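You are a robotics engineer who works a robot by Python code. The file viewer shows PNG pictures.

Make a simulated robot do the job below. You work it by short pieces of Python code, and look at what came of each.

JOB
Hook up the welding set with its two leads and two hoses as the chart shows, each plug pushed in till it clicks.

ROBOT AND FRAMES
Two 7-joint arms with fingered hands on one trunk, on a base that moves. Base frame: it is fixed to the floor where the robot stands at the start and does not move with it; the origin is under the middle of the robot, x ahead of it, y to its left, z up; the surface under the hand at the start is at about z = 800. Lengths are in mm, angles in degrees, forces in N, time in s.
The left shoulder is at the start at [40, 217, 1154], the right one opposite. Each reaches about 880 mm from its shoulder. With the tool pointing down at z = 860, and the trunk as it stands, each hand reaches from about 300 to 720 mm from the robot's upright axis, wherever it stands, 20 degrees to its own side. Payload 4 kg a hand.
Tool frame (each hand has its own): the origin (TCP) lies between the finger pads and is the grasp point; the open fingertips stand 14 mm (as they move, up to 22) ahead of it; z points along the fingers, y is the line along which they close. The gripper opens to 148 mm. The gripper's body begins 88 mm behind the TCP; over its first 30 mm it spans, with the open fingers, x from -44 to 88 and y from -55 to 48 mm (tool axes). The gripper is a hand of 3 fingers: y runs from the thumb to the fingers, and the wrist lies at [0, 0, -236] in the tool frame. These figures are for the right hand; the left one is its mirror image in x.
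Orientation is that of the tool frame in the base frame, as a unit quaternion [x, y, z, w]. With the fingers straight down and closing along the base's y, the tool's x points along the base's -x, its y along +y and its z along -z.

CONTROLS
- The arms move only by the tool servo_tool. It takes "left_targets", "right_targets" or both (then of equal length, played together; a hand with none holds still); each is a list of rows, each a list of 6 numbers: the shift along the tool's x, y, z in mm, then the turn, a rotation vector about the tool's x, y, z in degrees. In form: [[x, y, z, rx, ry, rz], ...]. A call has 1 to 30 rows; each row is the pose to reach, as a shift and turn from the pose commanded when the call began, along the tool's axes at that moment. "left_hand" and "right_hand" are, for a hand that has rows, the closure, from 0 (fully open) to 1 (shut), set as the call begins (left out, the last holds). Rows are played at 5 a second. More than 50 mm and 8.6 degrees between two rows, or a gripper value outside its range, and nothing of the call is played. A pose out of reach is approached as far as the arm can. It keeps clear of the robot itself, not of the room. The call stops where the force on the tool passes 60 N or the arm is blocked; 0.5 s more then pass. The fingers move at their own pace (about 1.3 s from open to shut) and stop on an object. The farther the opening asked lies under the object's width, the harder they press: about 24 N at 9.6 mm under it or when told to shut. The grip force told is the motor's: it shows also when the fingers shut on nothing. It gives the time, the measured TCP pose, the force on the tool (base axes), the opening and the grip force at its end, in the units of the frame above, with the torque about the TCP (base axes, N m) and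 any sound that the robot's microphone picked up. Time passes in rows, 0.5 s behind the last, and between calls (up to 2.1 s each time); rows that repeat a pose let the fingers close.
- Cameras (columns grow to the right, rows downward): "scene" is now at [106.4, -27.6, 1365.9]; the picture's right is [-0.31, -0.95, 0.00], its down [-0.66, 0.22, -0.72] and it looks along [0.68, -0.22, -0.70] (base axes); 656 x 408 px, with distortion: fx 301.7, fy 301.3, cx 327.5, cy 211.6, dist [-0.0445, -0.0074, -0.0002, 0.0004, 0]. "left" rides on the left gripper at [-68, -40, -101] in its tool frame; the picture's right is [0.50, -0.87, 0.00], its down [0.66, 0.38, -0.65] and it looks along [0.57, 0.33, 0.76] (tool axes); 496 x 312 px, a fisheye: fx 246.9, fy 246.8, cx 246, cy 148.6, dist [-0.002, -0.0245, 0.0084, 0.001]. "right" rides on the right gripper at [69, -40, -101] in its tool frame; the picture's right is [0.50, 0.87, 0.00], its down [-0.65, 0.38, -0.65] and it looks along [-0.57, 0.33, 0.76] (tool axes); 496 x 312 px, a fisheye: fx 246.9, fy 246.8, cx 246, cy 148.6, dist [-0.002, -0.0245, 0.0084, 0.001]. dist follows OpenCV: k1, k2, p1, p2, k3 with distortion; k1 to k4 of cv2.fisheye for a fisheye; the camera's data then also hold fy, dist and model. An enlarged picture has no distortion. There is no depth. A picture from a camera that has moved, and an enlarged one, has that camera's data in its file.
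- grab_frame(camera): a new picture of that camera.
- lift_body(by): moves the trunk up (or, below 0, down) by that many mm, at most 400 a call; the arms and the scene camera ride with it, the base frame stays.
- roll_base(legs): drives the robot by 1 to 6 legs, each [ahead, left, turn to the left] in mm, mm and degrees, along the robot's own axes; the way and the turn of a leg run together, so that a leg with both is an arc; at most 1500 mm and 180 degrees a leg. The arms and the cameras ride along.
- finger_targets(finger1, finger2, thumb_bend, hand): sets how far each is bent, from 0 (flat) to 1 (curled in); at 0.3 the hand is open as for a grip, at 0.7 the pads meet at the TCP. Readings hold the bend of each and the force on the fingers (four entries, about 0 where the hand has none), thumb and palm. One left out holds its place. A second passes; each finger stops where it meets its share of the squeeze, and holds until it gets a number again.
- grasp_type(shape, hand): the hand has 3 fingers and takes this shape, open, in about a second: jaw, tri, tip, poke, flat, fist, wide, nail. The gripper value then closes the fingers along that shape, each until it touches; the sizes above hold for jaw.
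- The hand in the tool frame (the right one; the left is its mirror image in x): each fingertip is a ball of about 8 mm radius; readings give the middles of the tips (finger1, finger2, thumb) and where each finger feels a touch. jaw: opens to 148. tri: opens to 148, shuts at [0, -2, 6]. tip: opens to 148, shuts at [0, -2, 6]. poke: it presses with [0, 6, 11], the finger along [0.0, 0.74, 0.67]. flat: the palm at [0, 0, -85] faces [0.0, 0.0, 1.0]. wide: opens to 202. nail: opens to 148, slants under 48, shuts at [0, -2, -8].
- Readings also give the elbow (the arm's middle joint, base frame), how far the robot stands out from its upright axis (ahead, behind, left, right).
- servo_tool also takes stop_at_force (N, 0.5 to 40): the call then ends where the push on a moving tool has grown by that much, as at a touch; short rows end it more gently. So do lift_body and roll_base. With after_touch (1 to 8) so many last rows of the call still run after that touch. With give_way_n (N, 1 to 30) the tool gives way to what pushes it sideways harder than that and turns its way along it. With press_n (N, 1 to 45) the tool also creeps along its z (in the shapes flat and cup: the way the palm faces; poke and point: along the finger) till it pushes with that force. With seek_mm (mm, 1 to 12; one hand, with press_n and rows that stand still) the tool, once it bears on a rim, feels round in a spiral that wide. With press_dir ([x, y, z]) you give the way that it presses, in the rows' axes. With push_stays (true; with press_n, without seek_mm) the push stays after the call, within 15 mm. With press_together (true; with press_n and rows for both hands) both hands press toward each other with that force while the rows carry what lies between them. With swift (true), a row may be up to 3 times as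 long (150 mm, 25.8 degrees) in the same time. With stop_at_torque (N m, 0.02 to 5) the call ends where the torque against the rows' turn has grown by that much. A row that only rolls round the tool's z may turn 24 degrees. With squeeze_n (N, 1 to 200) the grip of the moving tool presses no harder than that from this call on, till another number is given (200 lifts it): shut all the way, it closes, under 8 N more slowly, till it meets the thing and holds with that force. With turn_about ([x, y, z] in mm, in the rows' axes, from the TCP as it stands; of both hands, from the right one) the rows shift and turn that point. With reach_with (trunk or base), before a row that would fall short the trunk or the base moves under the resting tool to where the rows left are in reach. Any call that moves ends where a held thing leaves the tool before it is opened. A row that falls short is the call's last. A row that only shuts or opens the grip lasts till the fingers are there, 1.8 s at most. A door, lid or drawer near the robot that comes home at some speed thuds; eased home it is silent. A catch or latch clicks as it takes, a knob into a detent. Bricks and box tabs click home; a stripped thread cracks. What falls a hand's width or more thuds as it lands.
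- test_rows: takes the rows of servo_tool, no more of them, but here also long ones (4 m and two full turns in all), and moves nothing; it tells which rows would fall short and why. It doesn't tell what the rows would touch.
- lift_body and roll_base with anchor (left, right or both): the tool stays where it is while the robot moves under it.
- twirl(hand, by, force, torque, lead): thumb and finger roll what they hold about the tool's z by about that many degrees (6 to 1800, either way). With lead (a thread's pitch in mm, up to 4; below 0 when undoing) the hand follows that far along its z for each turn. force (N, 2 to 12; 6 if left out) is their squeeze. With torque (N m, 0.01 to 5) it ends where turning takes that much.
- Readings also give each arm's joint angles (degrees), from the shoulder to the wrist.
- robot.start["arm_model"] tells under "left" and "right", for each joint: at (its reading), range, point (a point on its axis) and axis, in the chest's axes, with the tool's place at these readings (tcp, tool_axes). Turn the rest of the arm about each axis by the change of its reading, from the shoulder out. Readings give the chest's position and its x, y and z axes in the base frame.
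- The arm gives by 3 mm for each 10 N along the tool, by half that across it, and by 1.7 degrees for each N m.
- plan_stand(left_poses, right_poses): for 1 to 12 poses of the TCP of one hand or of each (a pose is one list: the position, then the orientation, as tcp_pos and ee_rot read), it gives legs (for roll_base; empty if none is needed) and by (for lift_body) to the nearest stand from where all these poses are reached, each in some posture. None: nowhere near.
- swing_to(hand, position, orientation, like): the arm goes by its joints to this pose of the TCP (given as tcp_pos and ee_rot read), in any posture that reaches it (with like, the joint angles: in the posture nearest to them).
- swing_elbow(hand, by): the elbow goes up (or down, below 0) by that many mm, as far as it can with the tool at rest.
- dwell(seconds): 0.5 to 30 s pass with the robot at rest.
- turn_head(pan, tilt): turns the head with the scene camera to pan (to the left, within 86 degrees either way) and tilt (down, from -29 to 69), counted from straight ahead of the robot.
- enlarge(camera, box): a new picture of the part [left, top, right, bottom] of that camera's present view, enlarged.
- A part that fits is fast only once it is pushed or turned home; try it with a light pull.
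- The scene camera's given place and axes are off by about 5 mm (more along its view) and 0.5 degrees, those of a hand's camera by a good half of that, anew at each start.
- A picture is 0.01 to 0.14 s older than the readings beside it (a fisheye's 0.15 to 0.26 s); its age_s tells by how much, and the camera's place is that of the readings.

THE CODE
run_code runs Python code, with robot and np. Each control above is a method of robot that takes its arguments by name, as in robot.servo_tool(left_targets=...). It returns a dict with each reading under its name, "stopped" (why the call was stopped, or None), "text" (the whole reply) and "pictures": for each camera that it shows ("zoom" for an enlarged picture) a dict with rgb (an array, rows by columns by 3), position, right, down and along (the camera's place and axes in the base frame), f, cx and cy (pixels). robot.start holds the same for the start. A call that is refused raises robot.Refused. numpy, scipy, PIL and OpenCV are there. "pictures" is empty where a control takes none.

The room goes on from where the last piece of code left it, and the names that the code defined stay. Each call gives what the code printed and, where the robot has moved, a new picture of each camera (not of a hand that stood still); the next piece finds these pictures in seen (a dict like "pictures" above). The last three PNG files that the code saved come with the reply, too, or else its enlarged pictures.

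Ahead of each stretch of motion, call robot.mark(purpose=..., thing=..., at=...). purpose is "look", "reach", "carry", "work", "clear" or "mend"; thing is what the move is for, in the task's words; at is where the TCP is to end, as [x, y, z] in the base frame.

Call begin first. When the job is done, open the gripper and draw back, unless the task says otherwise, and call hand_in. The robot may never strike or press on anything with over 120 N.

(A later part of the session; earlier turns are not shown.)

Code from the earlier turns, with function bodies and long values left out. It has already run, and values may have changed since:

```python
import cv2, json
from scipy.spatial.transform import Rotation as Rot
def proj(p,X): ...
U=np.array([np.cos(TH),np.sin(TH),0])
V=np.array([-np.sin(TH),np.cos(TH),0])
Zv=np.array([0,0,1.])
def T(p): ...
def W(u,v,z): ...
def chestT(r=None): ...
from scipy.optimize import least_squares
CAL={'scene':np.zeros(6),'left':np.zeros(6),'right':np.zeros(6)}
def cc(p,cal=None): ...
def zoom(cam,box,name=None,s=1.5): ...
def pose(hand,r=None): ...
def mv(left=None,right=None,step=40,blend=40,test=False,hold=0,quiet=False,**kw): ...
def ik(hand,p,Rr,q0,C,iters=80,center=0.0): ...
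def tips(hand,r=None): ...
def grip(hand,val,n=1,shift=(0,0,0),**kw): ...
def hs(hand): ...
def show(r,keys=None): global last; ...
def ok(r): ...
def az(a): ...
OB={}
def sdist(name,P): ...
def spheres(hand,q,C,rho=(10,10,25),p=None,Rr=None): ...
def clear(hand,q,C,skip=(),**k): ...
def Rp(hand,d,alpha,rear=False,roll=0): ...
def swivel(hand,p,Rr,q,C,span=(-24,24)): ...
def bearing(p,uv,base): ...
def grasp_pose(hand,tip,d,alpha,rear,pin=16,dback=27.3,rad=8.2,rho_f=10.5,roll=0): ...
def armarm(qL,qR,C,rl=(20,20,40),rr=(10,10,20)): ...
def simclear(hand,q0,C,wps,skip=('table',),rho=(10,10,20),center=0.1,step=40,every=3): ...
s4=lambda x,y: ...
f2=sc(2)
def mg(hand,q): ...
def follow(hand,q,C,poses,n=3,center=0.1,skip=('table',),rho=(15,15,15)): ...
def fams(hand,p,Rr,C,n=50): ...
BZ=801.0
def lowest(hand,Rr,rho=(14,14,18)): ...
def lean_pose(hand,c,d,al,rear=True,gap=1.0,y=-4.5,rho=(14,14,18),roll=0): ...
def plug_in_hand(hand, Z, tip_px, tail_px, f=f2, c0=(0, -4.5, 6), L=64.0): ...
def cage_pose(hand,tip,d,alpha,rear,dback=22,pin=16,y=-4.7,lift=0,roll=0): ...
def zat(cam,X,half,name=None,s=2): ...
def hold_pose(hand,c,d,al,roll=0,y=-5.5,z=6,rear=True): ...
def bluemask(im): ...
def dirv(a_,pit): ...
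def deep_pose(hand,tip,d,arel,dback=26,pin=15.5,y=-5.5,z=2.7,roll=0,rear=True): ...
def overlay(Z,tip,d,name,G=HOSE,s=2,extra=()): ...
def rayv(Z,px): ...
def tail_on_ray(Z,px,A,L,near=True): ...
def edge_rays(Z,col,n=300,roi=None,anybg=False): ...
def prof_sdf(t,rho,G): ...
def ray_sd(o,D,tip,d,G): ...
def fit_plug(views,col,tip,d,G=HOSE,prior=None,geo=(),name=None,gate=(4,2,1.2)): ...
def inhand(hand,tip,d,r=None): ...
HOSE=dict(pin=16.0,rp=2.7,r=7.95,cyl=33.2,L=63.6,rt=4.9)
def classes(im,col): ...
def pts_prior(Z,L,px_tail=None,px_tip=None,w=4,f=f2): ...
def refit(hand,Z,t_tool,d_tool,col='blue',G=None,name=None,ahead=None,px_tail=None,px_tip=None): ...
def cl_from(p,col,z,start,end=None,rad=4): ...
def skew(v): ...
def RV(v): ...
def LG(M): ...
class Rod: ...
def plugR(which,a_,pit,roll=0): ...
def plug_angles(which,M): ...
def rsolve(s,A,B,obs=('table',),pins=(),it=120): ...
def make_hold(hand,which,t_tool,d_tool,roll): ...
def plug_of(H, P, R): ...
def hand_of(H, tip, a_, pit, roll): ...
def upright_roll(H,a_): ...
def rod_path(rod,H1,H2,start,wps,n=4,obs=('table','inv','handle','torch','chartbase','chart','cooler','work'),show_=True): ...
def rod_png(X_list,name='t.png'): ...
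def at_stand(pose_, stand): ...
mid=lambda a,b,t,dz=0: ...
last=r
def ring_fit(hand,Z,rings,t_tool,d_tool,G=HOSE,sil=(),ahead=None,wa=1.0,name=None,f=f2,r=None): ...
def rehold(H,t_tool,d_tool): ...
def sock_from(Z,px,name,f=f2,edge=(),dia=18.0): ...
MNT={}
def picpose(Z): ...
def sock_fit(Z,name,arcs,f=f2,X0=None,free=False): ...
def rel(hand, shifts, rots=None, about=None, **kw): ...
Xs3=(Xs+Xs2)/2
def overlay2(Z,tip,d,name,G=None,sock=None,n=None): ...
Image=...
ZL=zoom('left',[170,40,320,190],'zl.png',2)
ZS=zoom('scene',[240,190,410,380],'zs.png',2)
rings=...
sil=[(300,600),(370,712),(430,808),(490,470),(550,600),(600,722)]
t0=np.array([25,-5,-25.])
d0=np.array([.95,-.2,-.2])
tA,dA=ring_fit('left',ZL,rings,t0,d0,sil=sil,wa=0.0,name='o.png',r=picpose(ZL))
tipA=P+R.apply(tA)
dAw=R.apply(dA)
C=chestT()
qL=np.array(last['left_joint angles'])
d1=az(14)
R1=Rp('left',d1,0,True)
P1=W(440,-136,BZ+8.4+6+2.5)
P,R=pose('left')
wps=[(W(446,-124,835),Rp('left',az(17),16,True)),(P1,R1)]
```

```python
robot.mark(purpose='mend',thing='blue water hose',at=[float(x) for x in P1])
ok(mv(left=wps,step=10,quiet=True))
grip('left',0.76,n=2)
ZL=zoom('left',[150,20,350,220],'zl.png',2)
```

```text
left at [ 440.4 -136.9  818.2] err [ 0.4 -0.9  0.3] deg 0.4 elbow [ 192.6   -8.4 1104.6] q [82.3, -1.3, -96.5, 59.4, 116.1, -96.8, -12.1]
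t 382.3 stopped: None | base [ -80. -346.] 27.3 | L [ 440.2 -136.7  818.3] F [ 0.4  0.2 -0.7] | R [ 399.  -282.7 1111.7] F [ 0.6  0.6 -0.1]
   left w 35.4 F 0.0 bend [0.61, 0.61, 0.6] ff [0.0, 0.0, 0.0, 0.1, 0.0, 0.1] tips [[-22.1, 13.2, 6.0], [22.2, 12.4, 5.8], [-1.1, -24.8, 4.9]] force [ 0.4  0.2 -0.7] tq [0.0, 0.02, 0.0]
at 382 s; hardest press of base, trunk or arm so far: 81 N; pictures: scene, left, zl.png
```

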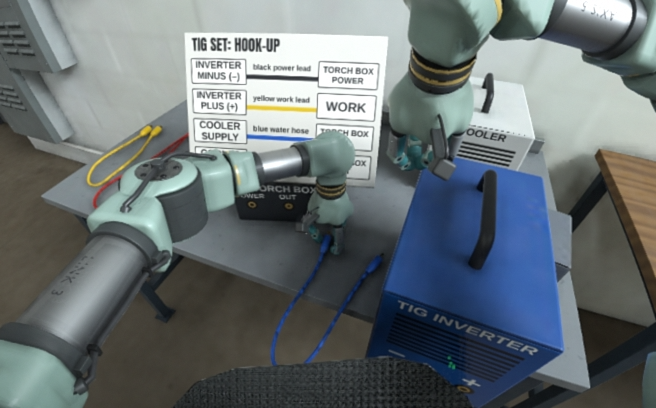

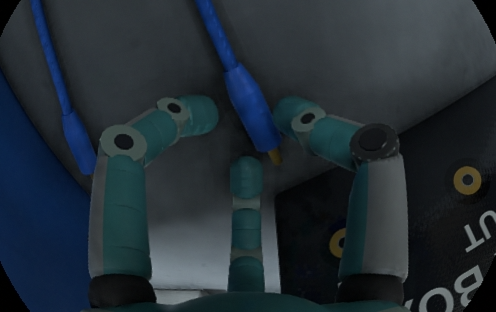

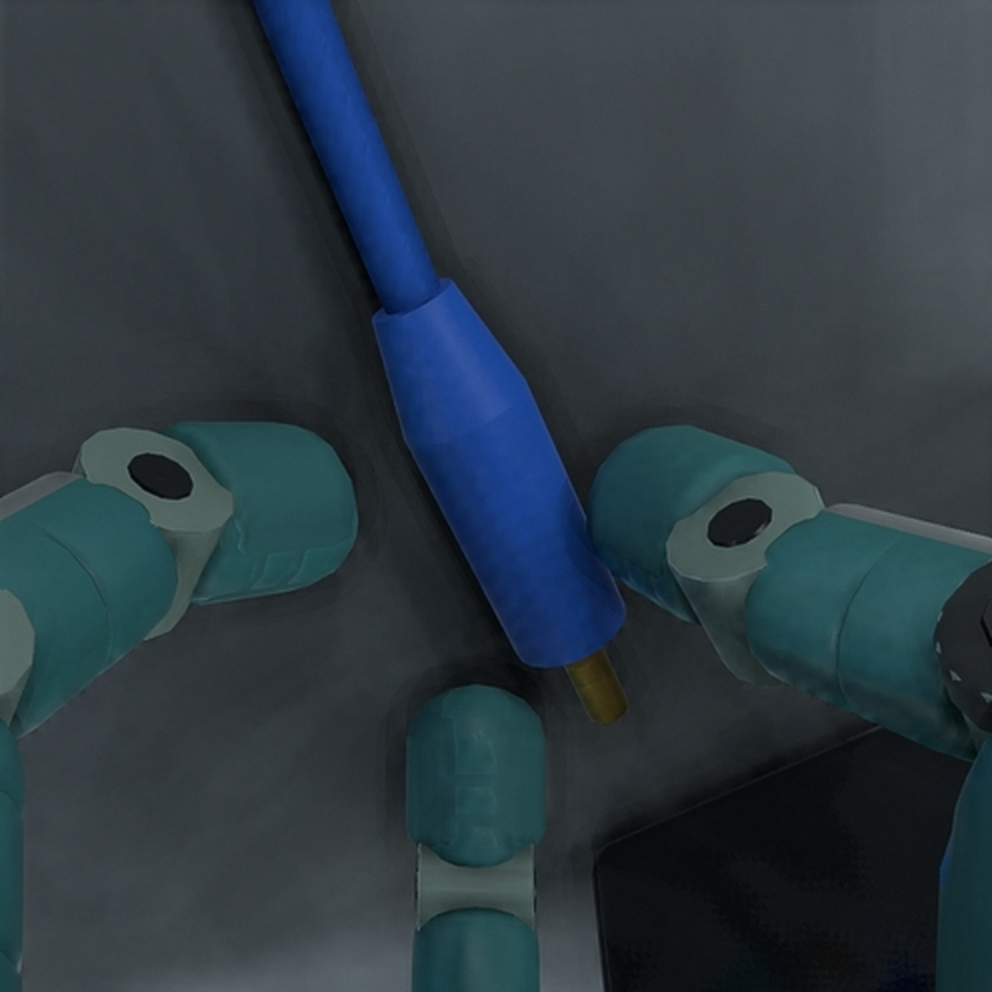

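```python
rings={'tail':[(373,320),(385,320),(415,311),(440,295),(452,282)],'face':[(524,660),(545,667),(580,660),(610,642),(624,615)],'tip':[(597,723),(615,722),(627,711)],'cone':[(410,448),(450,440),(490,421),(520,397)]}
sil=[(450,530),(490,600),(545,430),(575,495)]
tA,dA=ring_fit('left',ZL,rings,np.array([25,-5,9.]),np.array([1,0,0.]),sil=sil,wa=0.0,r=picpose(ZL))
P,R=pose('left',picpose(ZL)); tipA=P+R.apply(tA); dAw=R.apply(dA); print(T(tipA),T(tipA-dAw*63.6),T(dAw*100))
P,R=pose('left'); P2=P+W(-14,-3,22)
robot.mark(purpose='reach',thing='blue water hose',at=[float(x) for x in P2])
ok(mv(left=[(P+W(-2,0,12),R),(P2,R)],step=15,quiet=True))
r=robot.grasp_type(shape='nail',hand='left'); show(r); hs('left')
grip('left',0.74,n=1)
ZL=zoom('left',[100,0,400,300],'zl.png',2)
```

```text
ring fit rms 0.40 tip [ 468.2 -125.1  813.8] az 8.4 pitch 7.1
  in hand: tip [29.5 -6.   5.3] a_rel -7.4 yaw 5.5 axis at x=0 [ 0.  -8.8  9.1] tip ahead 29.9
[ 468.2 -125.1  813.8] [ 405.8 -134.4  805.9] [98.2 14.6 12.4]
left at [ 426.2 -140.6  840.6] err [ 0.1 -1.   0.3] deg 0.1 elbow [ 190.     8.1 1121.4] q [84.9, 1.1, -96.8, 66.8, 118.0, -98.0, -6.8]
t 384.3 stopped: None | base [ -80. -346.] 27.3 | L [ 426.1 -140.4  840.5] F [0.  0.2 0.1] | R [ 398.9 -282.6 1111.7] F [-0.5  0.  -0.3]
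   left w 139.0 F 0.0 bend [0.31, 0.31, 0.32] ff [0.0, 0.1, 0.0, 0.1, 0.1, 0.0] tips [[-70.1, 40.5, 6.8], [69.6, 40.1, 5.8], [0.1, -81.3, 7.3]] force [0.  0.2 0.1] tq [-0.01, 0.03, 0.01]
t 387.2 stopped: None | base [ -80. -346.] 27.3 | L [ 426.1 -140.5  840.5] F [-0.3 -0.9 -0.6] | R [ 398.9 -282.6 1111.7] F [-0.3  0.1  0.2]
   left w 38.1 F 0.0 bend [0.64, 0.65, 0.53] ff [0.1, 0.1, 0.0, 0.0, 0.1, 0.1] tips [[-22.9, 13.5, -7.7], [22.6, 13.1, -7.7], [-0.1, -27.4, -8.0]] force [-0.3 -0.9 -0.6] tq [0.0, -0.01, 0.0]
at 387 s; hardest press of base, trunk or arm so far: 81 N; pictures: scene, left, zl.png
```

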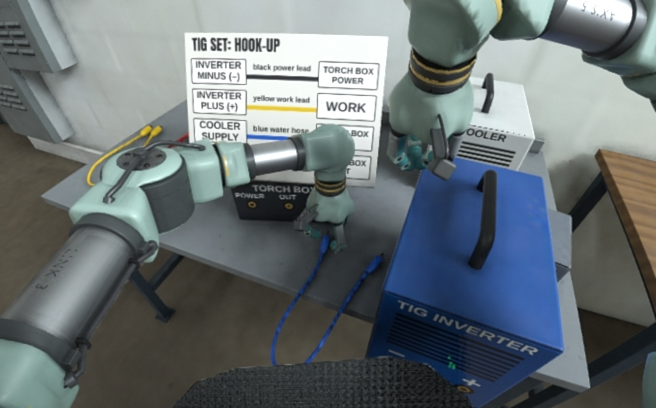

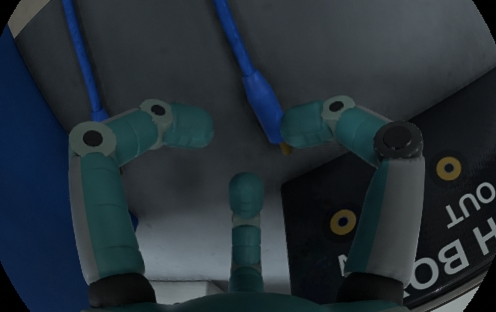

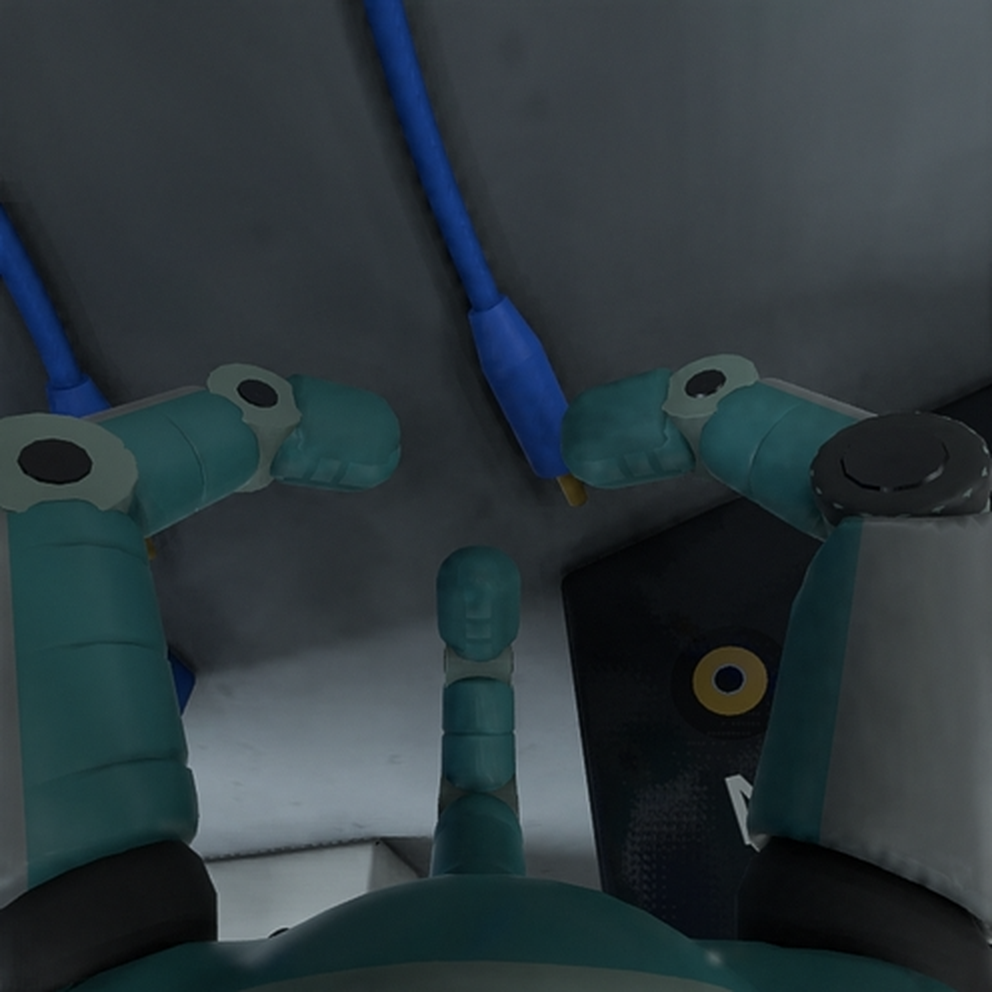

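```python
r=robot.finger_targets(finger1=0.6,finger2=0.6,thumb_bend=0.85,hand='left'); show(r); hs('left')
ZL=zoom('left',[100,0,400,300],'zl.png',2)
```

```text
t 388.6 stopped: None | base [ -80. -346.] 27.3 | L [ 426.1 -140.5  840.5] F [ 0.4 -0.4  0.4] | R [ 398.9 -282.6 1111.7] F [-0.3  0.1 -0.7]
   left w 7.0 F 0.0 bend [0.67, 0.67, 0.83] ff [0.1, 0.0, 0.0, 0.0, 0.0, 0.1] tips [[-15.8, 8.9, 0.0], [17.0, 9.1, -1.0], [-0.3, 7.8, -14.7]] force [ 0.4 -0.4  0.4] tq [-0.03, -0.02, -0.02]
at 389 s; hardest press of base, trunk or arm so far: 81 N; pictures: scene, left, zl.png
```

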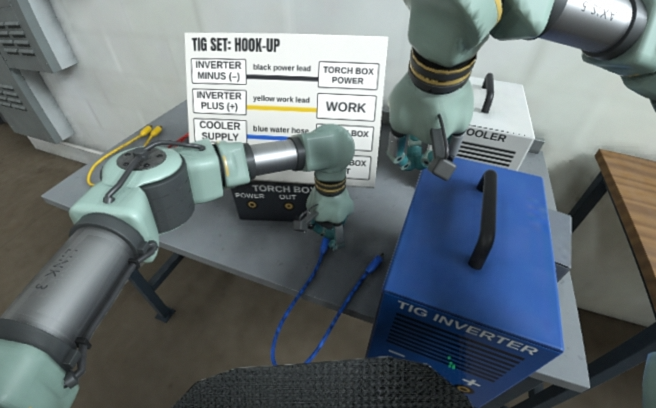

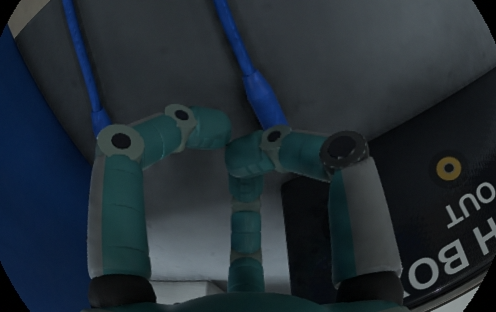

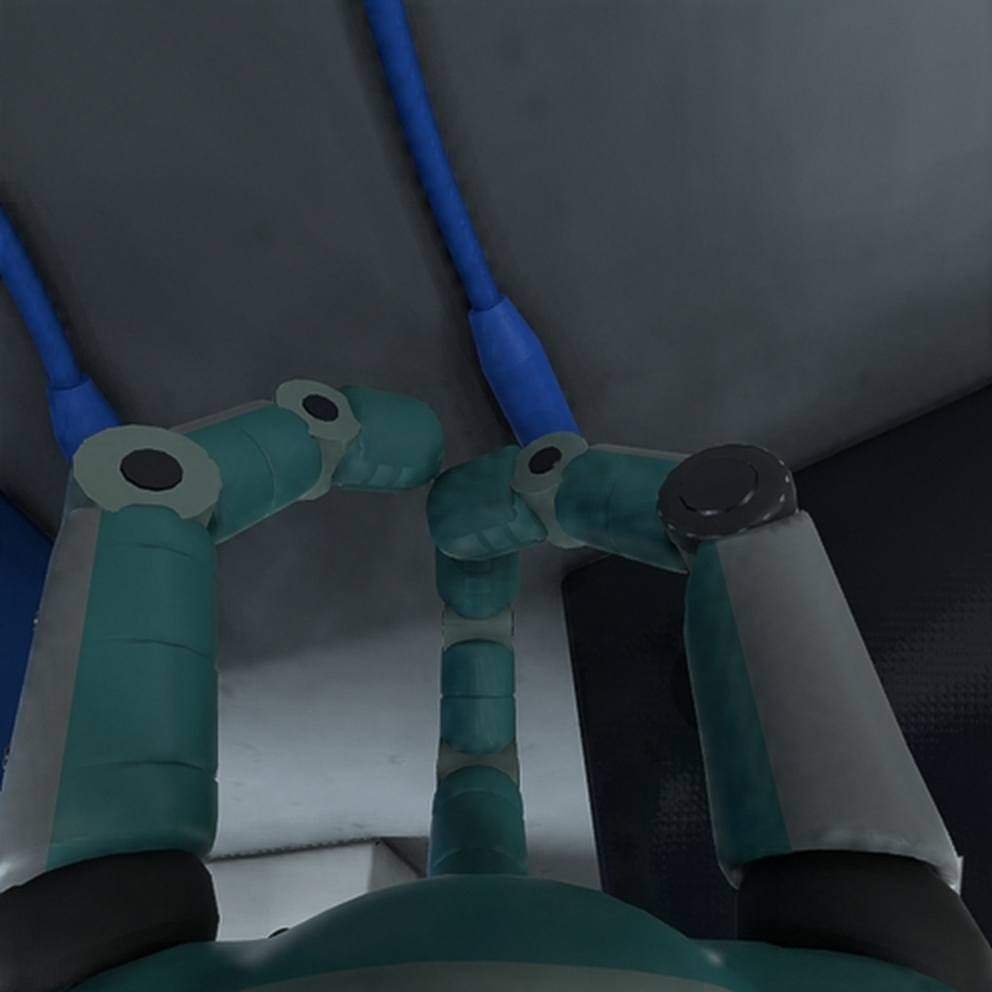

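```python
r=robot.dwell(seconds=0.5); show(r); hs('left')
print([k for k in robot.start.keys()])
for k in robot.start:
    if k not in ('pictures','text','arm_model') and not k.startswith(('left_','right_')): print(k, str(robot.start[k])[:600])
```

```text
t 389.1 stopped: None | base [ -80. -346.] 27.3 | L [ 426.1 -140.5  840.5] F [-0.5  0.3 -0.1] | R [ 398.9 -282.6 1111.7] F [ 0.4  0.2 -0.7]
   left w 16.7 F 0.0 bend [0.62, 0.63, 0.86] ff [0.0, 0.0, 0.1, 0.0, 0.0, 0.0] tips [[-19.1, 12.3, 4.2], [20.2, 12.7, 4.1], [-0.8, 16.7, -20.2]] force [-0.5  0.3 -0.1] tq [0.01, 0.02, 0.01]
['stopped', 'text', 'time_s', 'left_tcp_pos', 'left_ee_rot', 'left_contact_force', 'left_torque', 'left_grip_width', 'left_grip_force', 'left_shape', 'left_bend', 'left_finger forces', 'left_fingertips', 'left_joint angles', 'left_elbow', 'right_tcp_pos', 'right_ee_rot', 'right_contact_force', 'right_torque', 'right_grip_width', 'right_grip_force', 'right_shape', 'right_bend', 'right_finger forces', 'right_fingertips', 'right_joint angles', 'right_elbow', 'trunk travel left (down, up)', 'robot x, y, heading', 'stands out', 'chest position', 'chest axes', 'head pan, tilt', 'pictures', 'arm_model']
stopped None
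time_s 0.0
trunk travel left (down, up) [-325.0, 181.0]
robot x, y, heading [-4.5, -1.9, 0.1]
stands out [540.0, 276.0, 379.0, 537.0]
chest position [5.5, -1.1, 1153.2]
chest axes [[1.0, 0.0, -0.0043], [0.0, 1.0, 0.0009], [0.0043, -0.0009, 1.0]]
head pan, tilt [-18.1, 43.9]
at 389 s; hardest press of base, trunk or arm so far: 81 N; pictures: scene, left
```

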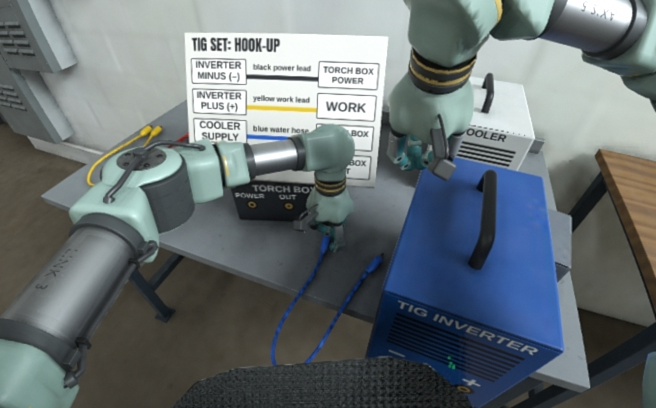

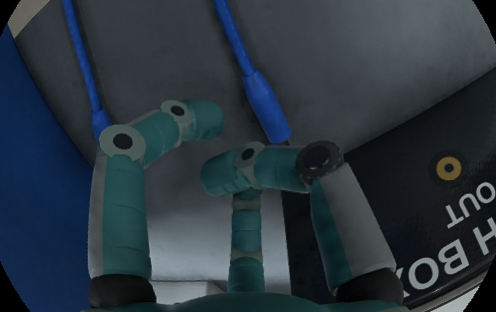

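```python
def Rpin(d,alpha,roll=0):
    d=np.array(d,float); d/=np.linalg.norm(d); lf_=np.cross(Zv,d); lf_/=np.linalg.norm(lf_); up=np.cross(d,lf_); a=np.radians(alpha)
    z=d*np.sin(a)-up*np.cos(a); y=d*np.cos(a)+up*np.sin(a)
    return Rot.from_rotvec(d*np.radians(roll))*Rot.from_matrix(np.c_[np.cross(y,z),y,z])
def pin_pose(tip,d,alpha,ahead=41,pt=(0,9.3,5.5),roll=0):
    Rr=Rpin(d,alpha,roll); return tip-d*ahead-Rr.apply(pt),Rr
ZL=zoom('left',[215,45,325,155],'zl.png',2)
ZS=zoom('scene',[300,215,400,290],'zs.png',2)
C=chestT(); qL=np.array(last['left_joint angles'])
tp=tipA.copy(); tp[2]=809.5; dd=az(8.5)
Pg,Rg=pin_pose(tp,dd,12)
print(T(Pg))
simclear('left',qL,C,[(Pg+Zv*18,Rg),(Pg,Rg)],rho=(24,24,10),step=30,every=2)
Pi,Ri=pin_pose(Xs3+az(19)*16,az(19),12)
for q,e,m,c in follow('left',ik('left',Pg,Rg,qL+[0,0,0,0,0,0,-90],C)[0],C,[(Pg,Rg),(Pi-az(19)*25,Ri),(Pi,Ri)],rho=(19,19,10)): print(q.round(),e,m,c)
```

```text
[ 417.5 -132.7  812.9]
0 tcp [ 422. -140.  842.] err 0 q [ 85.   2. -97.  68. 118. -97.  -3.] mg 25 elb [ 190.   13. 1120.] [(27, 'torch', 'finger'), (33, 'chart', 'finger')]
2 tcp [ 421. -139.  840.] err 0 q [ 86.   3. -99.  71. 116. -92.  11.] mg 26 elb [ 185.   24. 1124.] [(23, 'torch', 'finger'), (32, 'chart', 'finger')]
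4 tcp [ 421. -137.  838.] err 0 q [  87.    5. -101.   75.  113.  -88.   27.] mg 28 elb [ 181.   33. 1128.] [(23, 'torch', 'finger'), (35, 'chart', 'finger')]
6 tcp [ 420. -136.  836.] err 0 q [  88.    6. -103.   78.  110.  -84.   43.] mg 29 elb [ 178.   39. 1134.] [(26, 'torch', 'finger'), (40, 'chart', 'finger')]
8 tcp [ 419. -135.  834.] err 0 q [  89.    7. -105.   81.  107.  -81.   60.] mg 30 elb [ 176.   43. 1140.] [(33, 'torch', 'finger'), (49, 'chart', 'finger')]
10 tcp [ 418. -133.  832.] err 0 q [  90.    7. -108.   83.  104.  -78.   77.] mg 30 elb [ 176.   44. 1146.] [(43, 'torch', 'finger'), (59, 'chart', 'finger')]
12 tcp [ 418. -133.  813.] err 0 q [  88.    6. -109.   83.  101.  -76.   84.] mg 29 elb [ 177.   41. 1136.] [(48, 'torch', 'finger'), (65, 'chartbase', 'body')]
worst (23, 'torch', 'finger', 2)
[  97.    2. -123.   83.  106.  -62.   81.] 0.016932621469017497 24.020701577756668 (49, 'torch', 'finger')
[ 101.    2. -120.   79.  114.  -69.   87.] 0.014192166490469291 25.27247710591388 (35, 'torch', 'finger')
[  98.    1. -117.   71.  116.  -72.   82.] 0.01278517258503227 24.124351099221553 (10, 'torch', 'finger')
at 389 s; hardest press of base, trunk or arm so far: 81 N; pictures: zl.png, zs.png
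```

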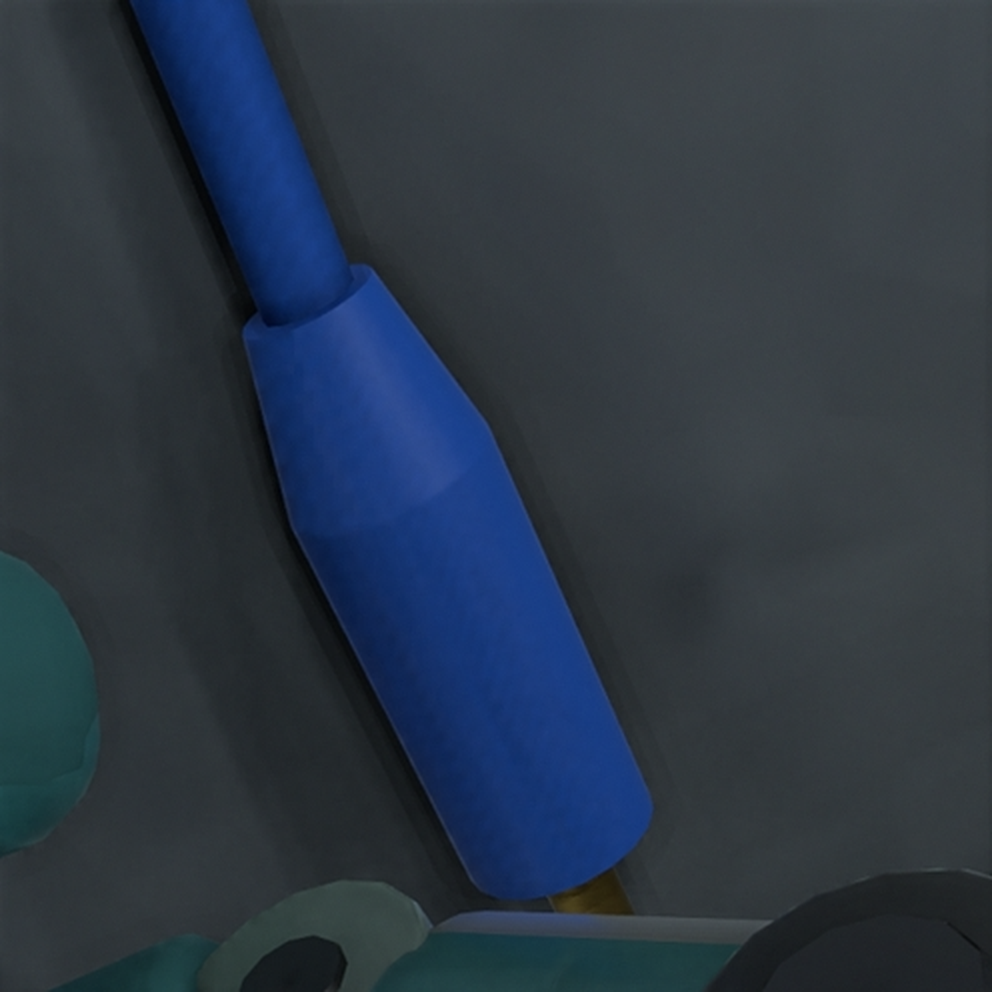

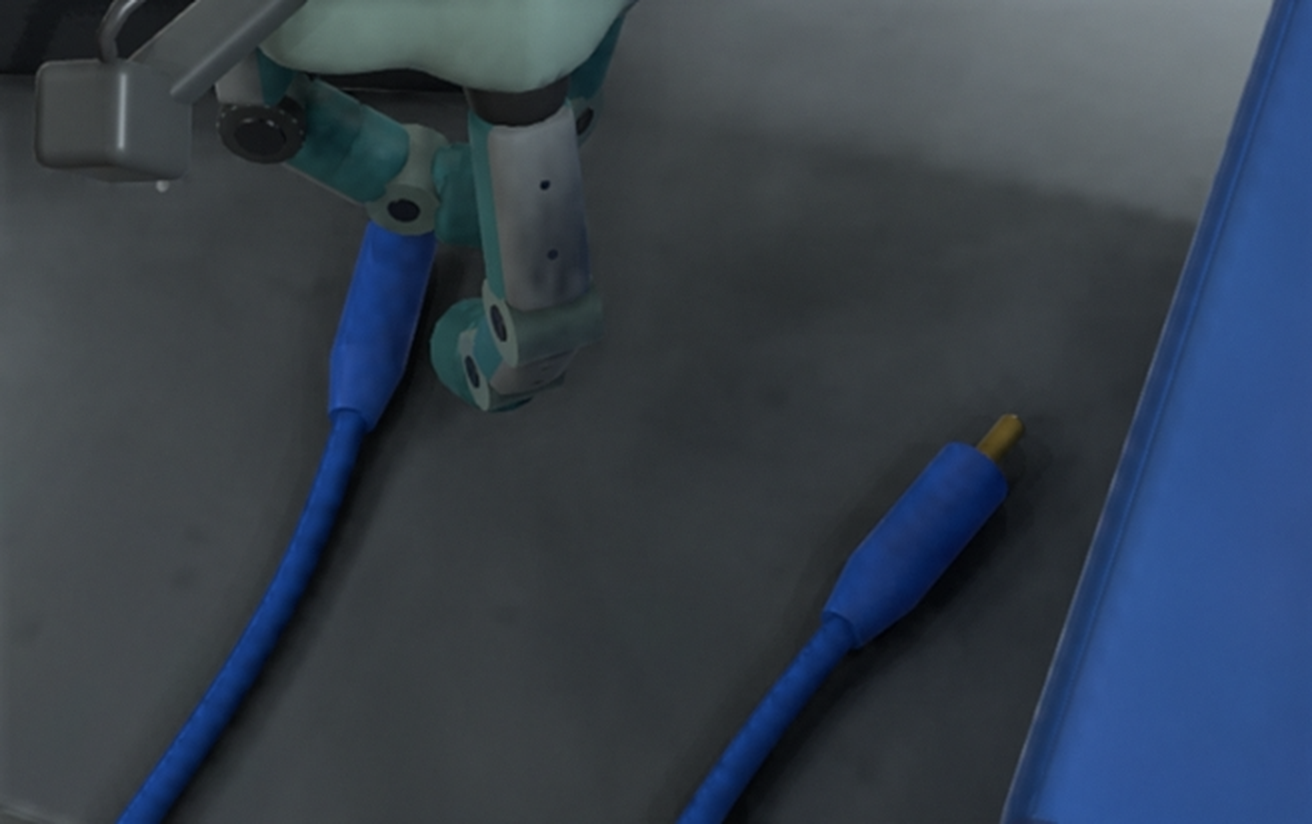

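```python
rings={'tail':[(243,330),(258,338),(290,334),(330,316),(362,293),(372,273)],'face':[(472,885),(495,897),(540,897),(590,882),(635,848),(652,812)],'cone':[(293,530),(340,538),(400,522),(455,488),(492,448)]}
sil=[(330,600),(385,710),(440,820),(530,530),(580,645),(630,755)]
P,R=pose('left',picpose(ZL))
tA,dA=ring_fit('left',ZL,rings,R.inv().apply(tipA-P),R.inv().apply(dAw),sil=sil,wa=0.0,r=picpose(ZL))
tipA=P+R.apply(tA); dAw=R.apply(dA); print(T(tipA),T(tipA-dAw*41),T(dAw*100))
```

```text
ring fit rms 0.26 tip [ 469.6 -123.8  812. ] az 9.3 pitch 6.4
  in hand: tip [44.4 -8.5 26.8] a_rel -6.6 yaw 4.8 axis at x=0 [  0.  -12.2  32. ] tip ahead 44.9
[ 469.6 -123.8  812. ] [ 429.3 -130.3  807.4] [98.1 16.  11.2]
at 389 s; hardest press of base, trunk or arm so far: 81 N; pictures: none, as the robot has not moved
```

```python
dd=az(9.3); cA=W(428.2,-130.2,809.8)
Pg,Rg=pin_pose(cA,dd,12,ahead=0,pt=(0.5,9.3,5.5))
robot.mark(purpose='reach',thing='blue water hose',at=[float(x) for x in Pg])
ok(mv(left=[(Pg+Zv*16,Rg)],step=40,quiet=True)); hs('left')
ZL=zoom('left',[130,20,370,260],'zl.png',2)
overlay(ZL,cA+dirv(9.3,6)*41,dirv(9.3,6),'zl.png')
```

```text
left at [ 418.  -130.9  828.8] err [-0.2  1.5 -0.4] deg 0.3 elbow [ 175.9   39.7 1159.2] q [91.9, 6.5, -110.2, 84.9, 103.6, -76.3, 85.7]
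   left w 19.1 F 0.1 bend [0.6, 0.6, 0.86] ff [0.0, 0.0, 0.0, 0.1, 0.1, 0.1] tips [[-22.8, 12.9, 5.5], [23.0, 12.8, 6.6], [-0.8, 16.7, -20.2]] force [0.4 1.1 0.6] tq [-0.01, 0.08, -0.02]
at 392 s; hardest press of base, trunk or arm so far: 81 N; pictures: scene, left, zl.png
```

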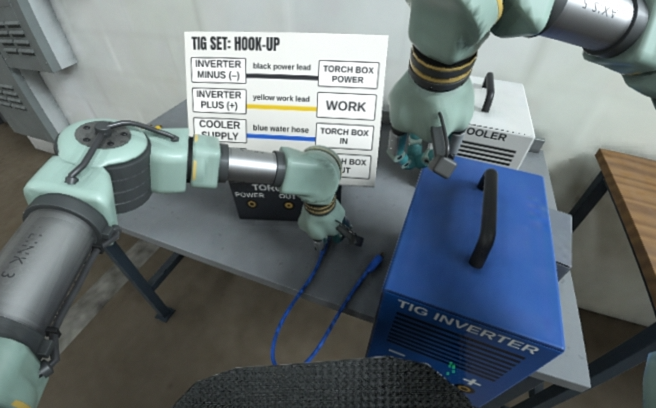

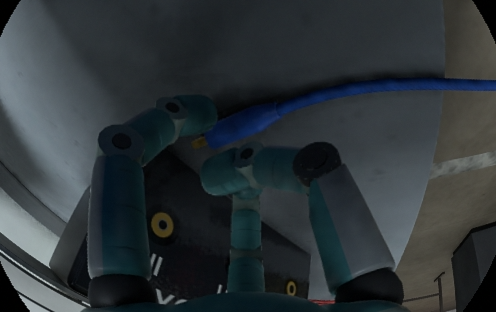

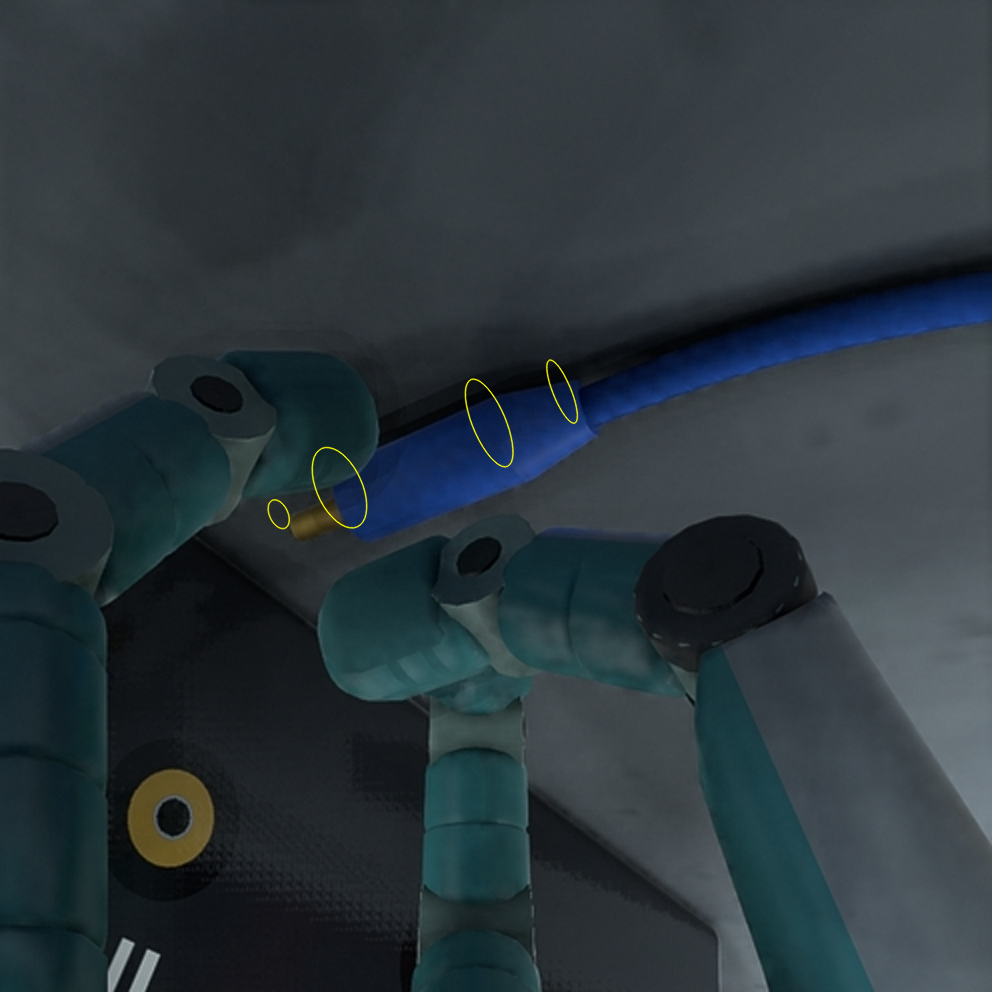

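```python
print(CAL, MNT)
ZL2=zoom('left',[185,85,295,175],'zl2.png',2)
print(ZL2['rgb'].shape)
```

```text
{'scene': array([ 1.3,  1.5,  0.5,  0.3, -0.5, -0.4]), 'left': array([ 2.1, -0.8, -0.1,  0.4, -1. ,  0.1]), 'right': array([ 1.3,  2.4, -3.7, -0.3,  0.7,  0.5])} {'left': (array([ -68.8,  -40.8, -102.4]), array([[ 0.5,  0.7,  0.6],
       [-0.9,  0.4,  0.3],
       [ 0. , -0.7,  0.8]])), 'right': (array([  68. ,  -39.5, -101.8]), array([[ 0.5, -0.7, -0.6],
       [ 0.9,  0.4,  0.3],
       [-0. , -0.7,  0.8]]))}
(496, 496, 3)
at 392 s; hardest press of base, trunk or arm so far: 81 N; pictures: zl2.png
```

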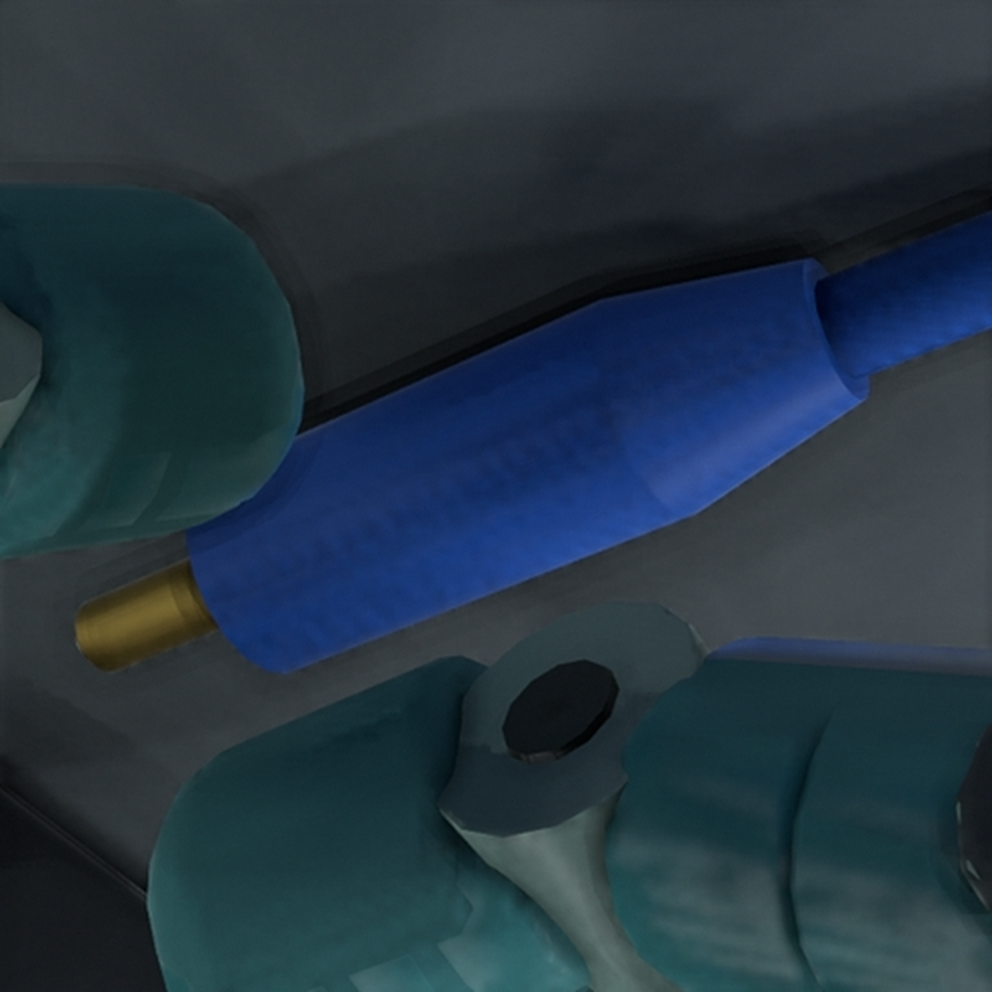

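```python
def ov_tips(Z,hand,name,tp=None,s=2,rad=8,base=None):
    P,R=pose(hand,picpose(Z)); c=cc(Z); im=np.array(Image.open(base)) if base else cv2.resize(Z['rgb'],None,fx=s,fy=s,interpolation=cv2.INTER_CUBIC).copy()
    th=np.linspace(0,2*np.pi,60)
    for t in (tp if tp is not None else last[hand+'_fingertips']):
        X=P+R.apply(t); w=X-c['position']; w/=np.linalg.norm(w); e1=np.cross(w,Zv+.01); e1/=np.linalg.norm(e1); e2=np.cross(w,e1)
        px=(proj(c,X+rad*(np.cos(th)[:,None]*e1+np.sin(th)[:,None]*e2))+.5)*s-.5
        cv2.polylines(im,[np.round(px*8).astype(np.int32)],True,(255,0,255),1,cv2.LINE_AA,3)
    Image.fromarray(im).save(name)
rings={'tail':[(810,262),(812,300),(828,350),(850,390),(866,398)],'face':[(188,535),(200,585),(225,635),(260,667),(285,673)],'cone':[(600,300),(695,515)],'tip':[(76,620),(85,655),(108,670)]}
sil=[(330,420),(450,366),(560,317),(360,645),(480,598),(620,545)]
P,R=pose('left',picpose(ZL2))
tA,dA=ring_fit('left',ZL2,rings,R.inv().apply(tipA-P),R.inv().apply(dAw),sil=sil,wa=0.0,r=picpose(ZL2),name='o.png')
tipA2=P+R.apply(tA); dA2=R.apply(dA); print(T(tipA2),T(tipA2-dA2*41),T(dA2*100), T(P),T(pose('left')[0]))
ov_tips(ZL2,'left','o.png',base='o.png'); ov_tips(ZL,'left','o2.png')
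```

```text
ring fit rms 1.02 tip [ 466.2 -118.4  813.1] az 13.0 pitch 0.5
  in hand: tip [ 4.9 43.4 26.8] a_rel 11.1 yaw 86.3 axis at x=0 [  0.  -31.   12.1] tip ahead 76.0
[ 466.2 -118.4  813.1] [ 426.3 -127.6  812.7] [97.4 22.5  0.9] [ 419.7 -131.   830.6] [ 418.  -130.9  828.8]
at 392 s; hardest press of base, trunk or arm so far: 81 N; pictures: o.png, o2.png
```

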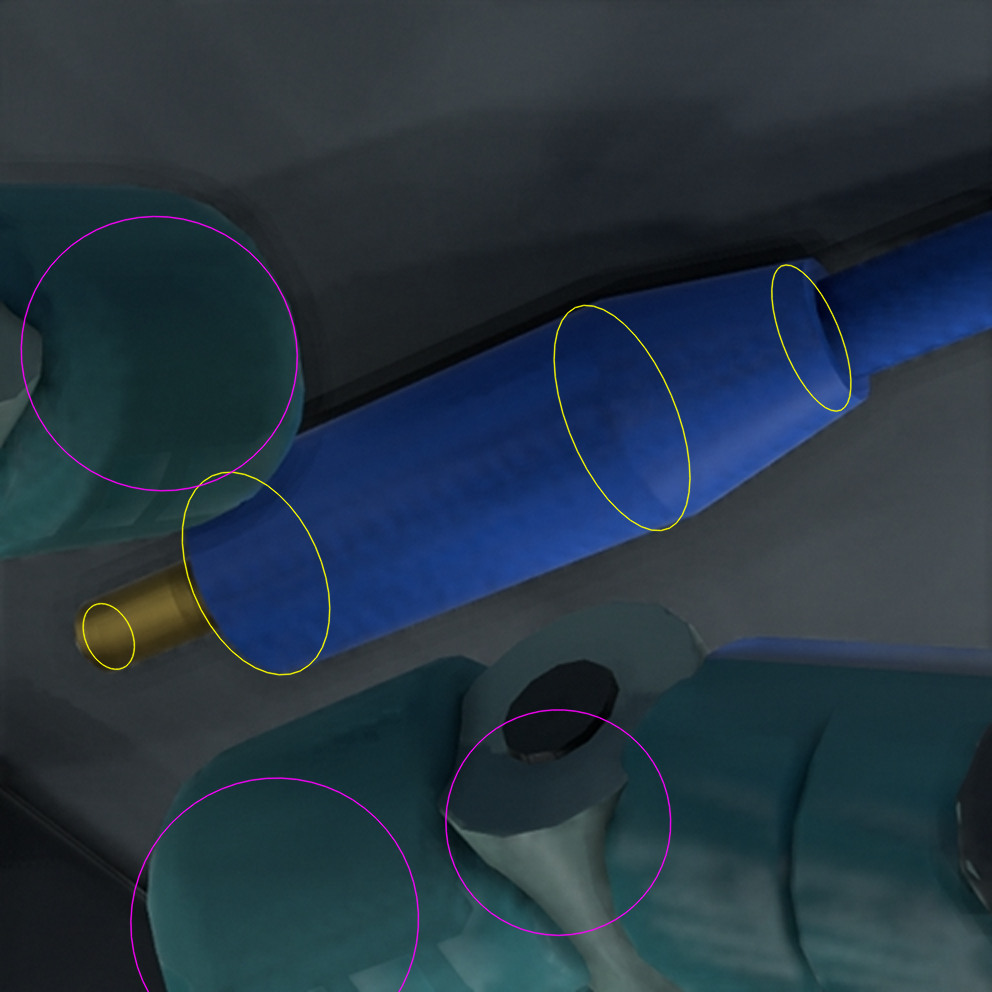

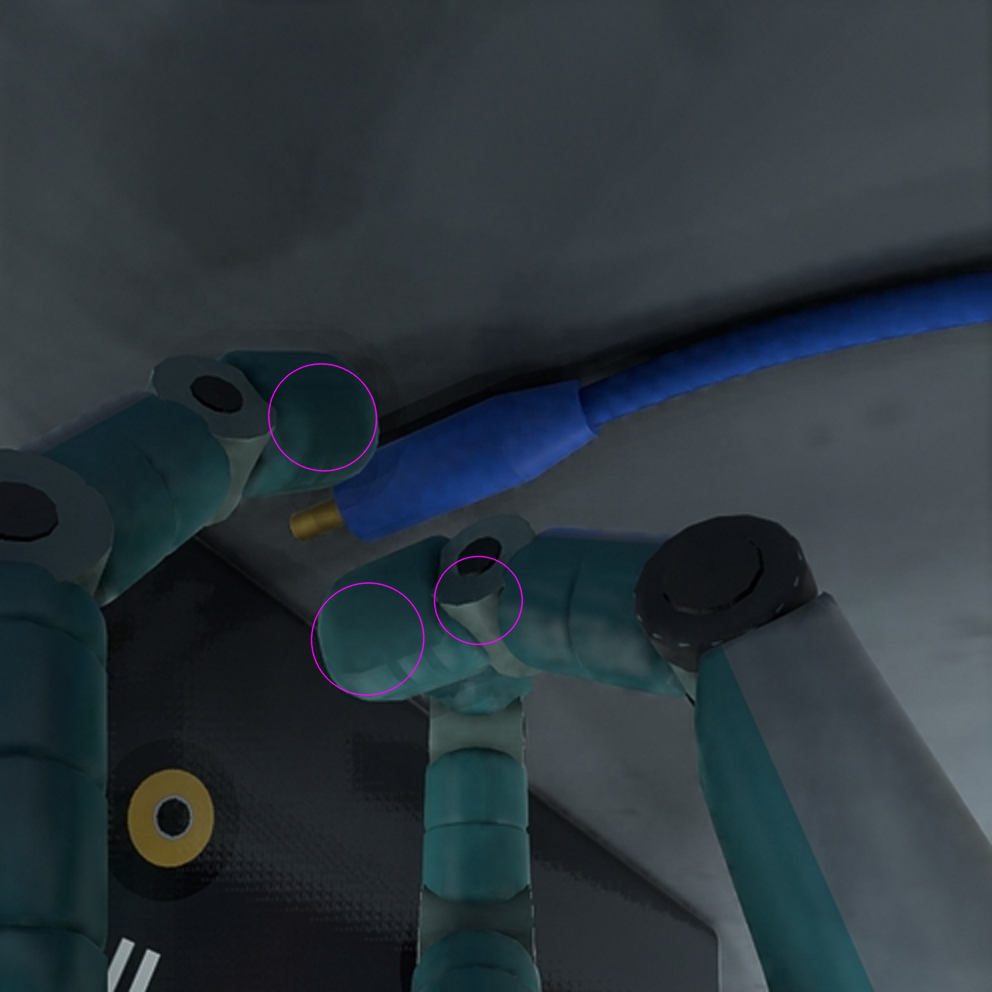

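```python
def pfit(Z,rings,sil,A0,d0,G=None,geo=(),prior=None,name=None,psil=(),f=f2):
    G=dict(G or HOSE); d0=d0/np.linalg.norm(d0); e1=np.cross(d0,Zv); e1/=np.linalg.norm(e1); e2=np.cross(d0,e1); th=np.linspace(0,2*np.pi,721)
    RY={k:[rayv(Z,f(*p_)) for p_ in v_] for k,v_ in rings.items()}; SY=[rayv(Z,f(*p_)) for p_ in sil]; PY=[rayv(Z,f(*p_)) for p_ in psil]
    def un(x):
        d=d0+e1*x[3]/50+e2*x[4]/50; g=dict(G); g.update({k:G[k]+x[5+i] for i,k in enumerate(geo)}); return A0+x[:3],d/np.linalg.norm(d),g
    def res_(x):
        A,d,g=un(x); a1=np.cross(d,Zv); a1/=np.linalg.norm(a1); a2=np.cross(d,a1); cir=np.cos(th)[:,None]*a1+np.sin(th)[:,None]*a2
        sec={'tip':(0.5,g['rp']),'face':(g['pin'],g['r']),'cone':(g['pin']+g['cyl'],g['r']),'tail':(g['L'],g['rt'])}; out=[]
        for k,L_ in RY.items():
            c_=A-d*sec[k][0]; X=c_+sec[k][1]*cir
            for o,r_ in L_:
                w=X-o; w=w-np.outer(w@r_,r_); i=np.linalg.norm(w[:-1],axis=1).argmin(); t=w[i+1]-w[i]; n_=np.cross(t,r_); out.append(w[i]@n_/np.linalg.norm(n_))
        for o,r_ in SY: n_=np.cross(r_,d); out.append(abs((A-o)@n_)/np.linalg.norm(n_)-g['r'])
        for o,r_ in PY: n_=np.cross(r_,d); out.append(abs((A-o)@n_)/np.linalg.norm(n_)-g['rp'])
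        if prior: out+=list(np.atleast_1d(prior(A,d)))
        return np.array(out)
    s=least_squares(res_,np.zeros(5+len(geo)),jac=lambda x:np.array([(res_(x+.02*e)-res_(x-.02*e))/.04 for e in np.eye(len(x))]).T); A,d,g=un(s.x)
    print('pfit rms %.2f'%np.sqrt(np.mean(s.fun**2)),'tip',T(A),'az %.1f pitch %.1f'%(np.degrees(np.arctan2(d@V,d@U)),np.degrees(np.arcsin(d[2]))),{k:round(g[k],2) for k in geo})
    if name: overlay(Z,A,d,name,g)
    return A,d,g
psil=[(110,594),(160,571),(140,660),(195,640)]
A,d,g=pfit(ZL2,rings,sil,tipA2,dA2,psil=psil)
A,d,g=pfit(ZL2,rings,sil,tipA2,dA2,geo=('pin','cyl','L','rt','rp'),psil=psil,name='o.png')
P,R=pose('left',picpose(ZL2)); print(R.inv().apply(A-d*41-P),T(A-d*41))
```

```text
pfit rms 0.43 tip [ 467.8 -118.   812.9] az 9.6 pitch 5.6 {}
pfit rms 0.26 tip [ 464.5 -121.1  816.6] az 8.0 pitch 8.2 {'pin': np.float64(14.86), 'cyl': np.float64(33.09), 'L': np.float64(57.81), 'rt': np.float64(16.7), 'rp': np.float64(2.79)}
[ 3.3  1.1 20.6] [ 424.3 -126.8  810.7]
at 392 s; hardest press of base, trunk or arm so far: 81 N; pictures: o.png
```

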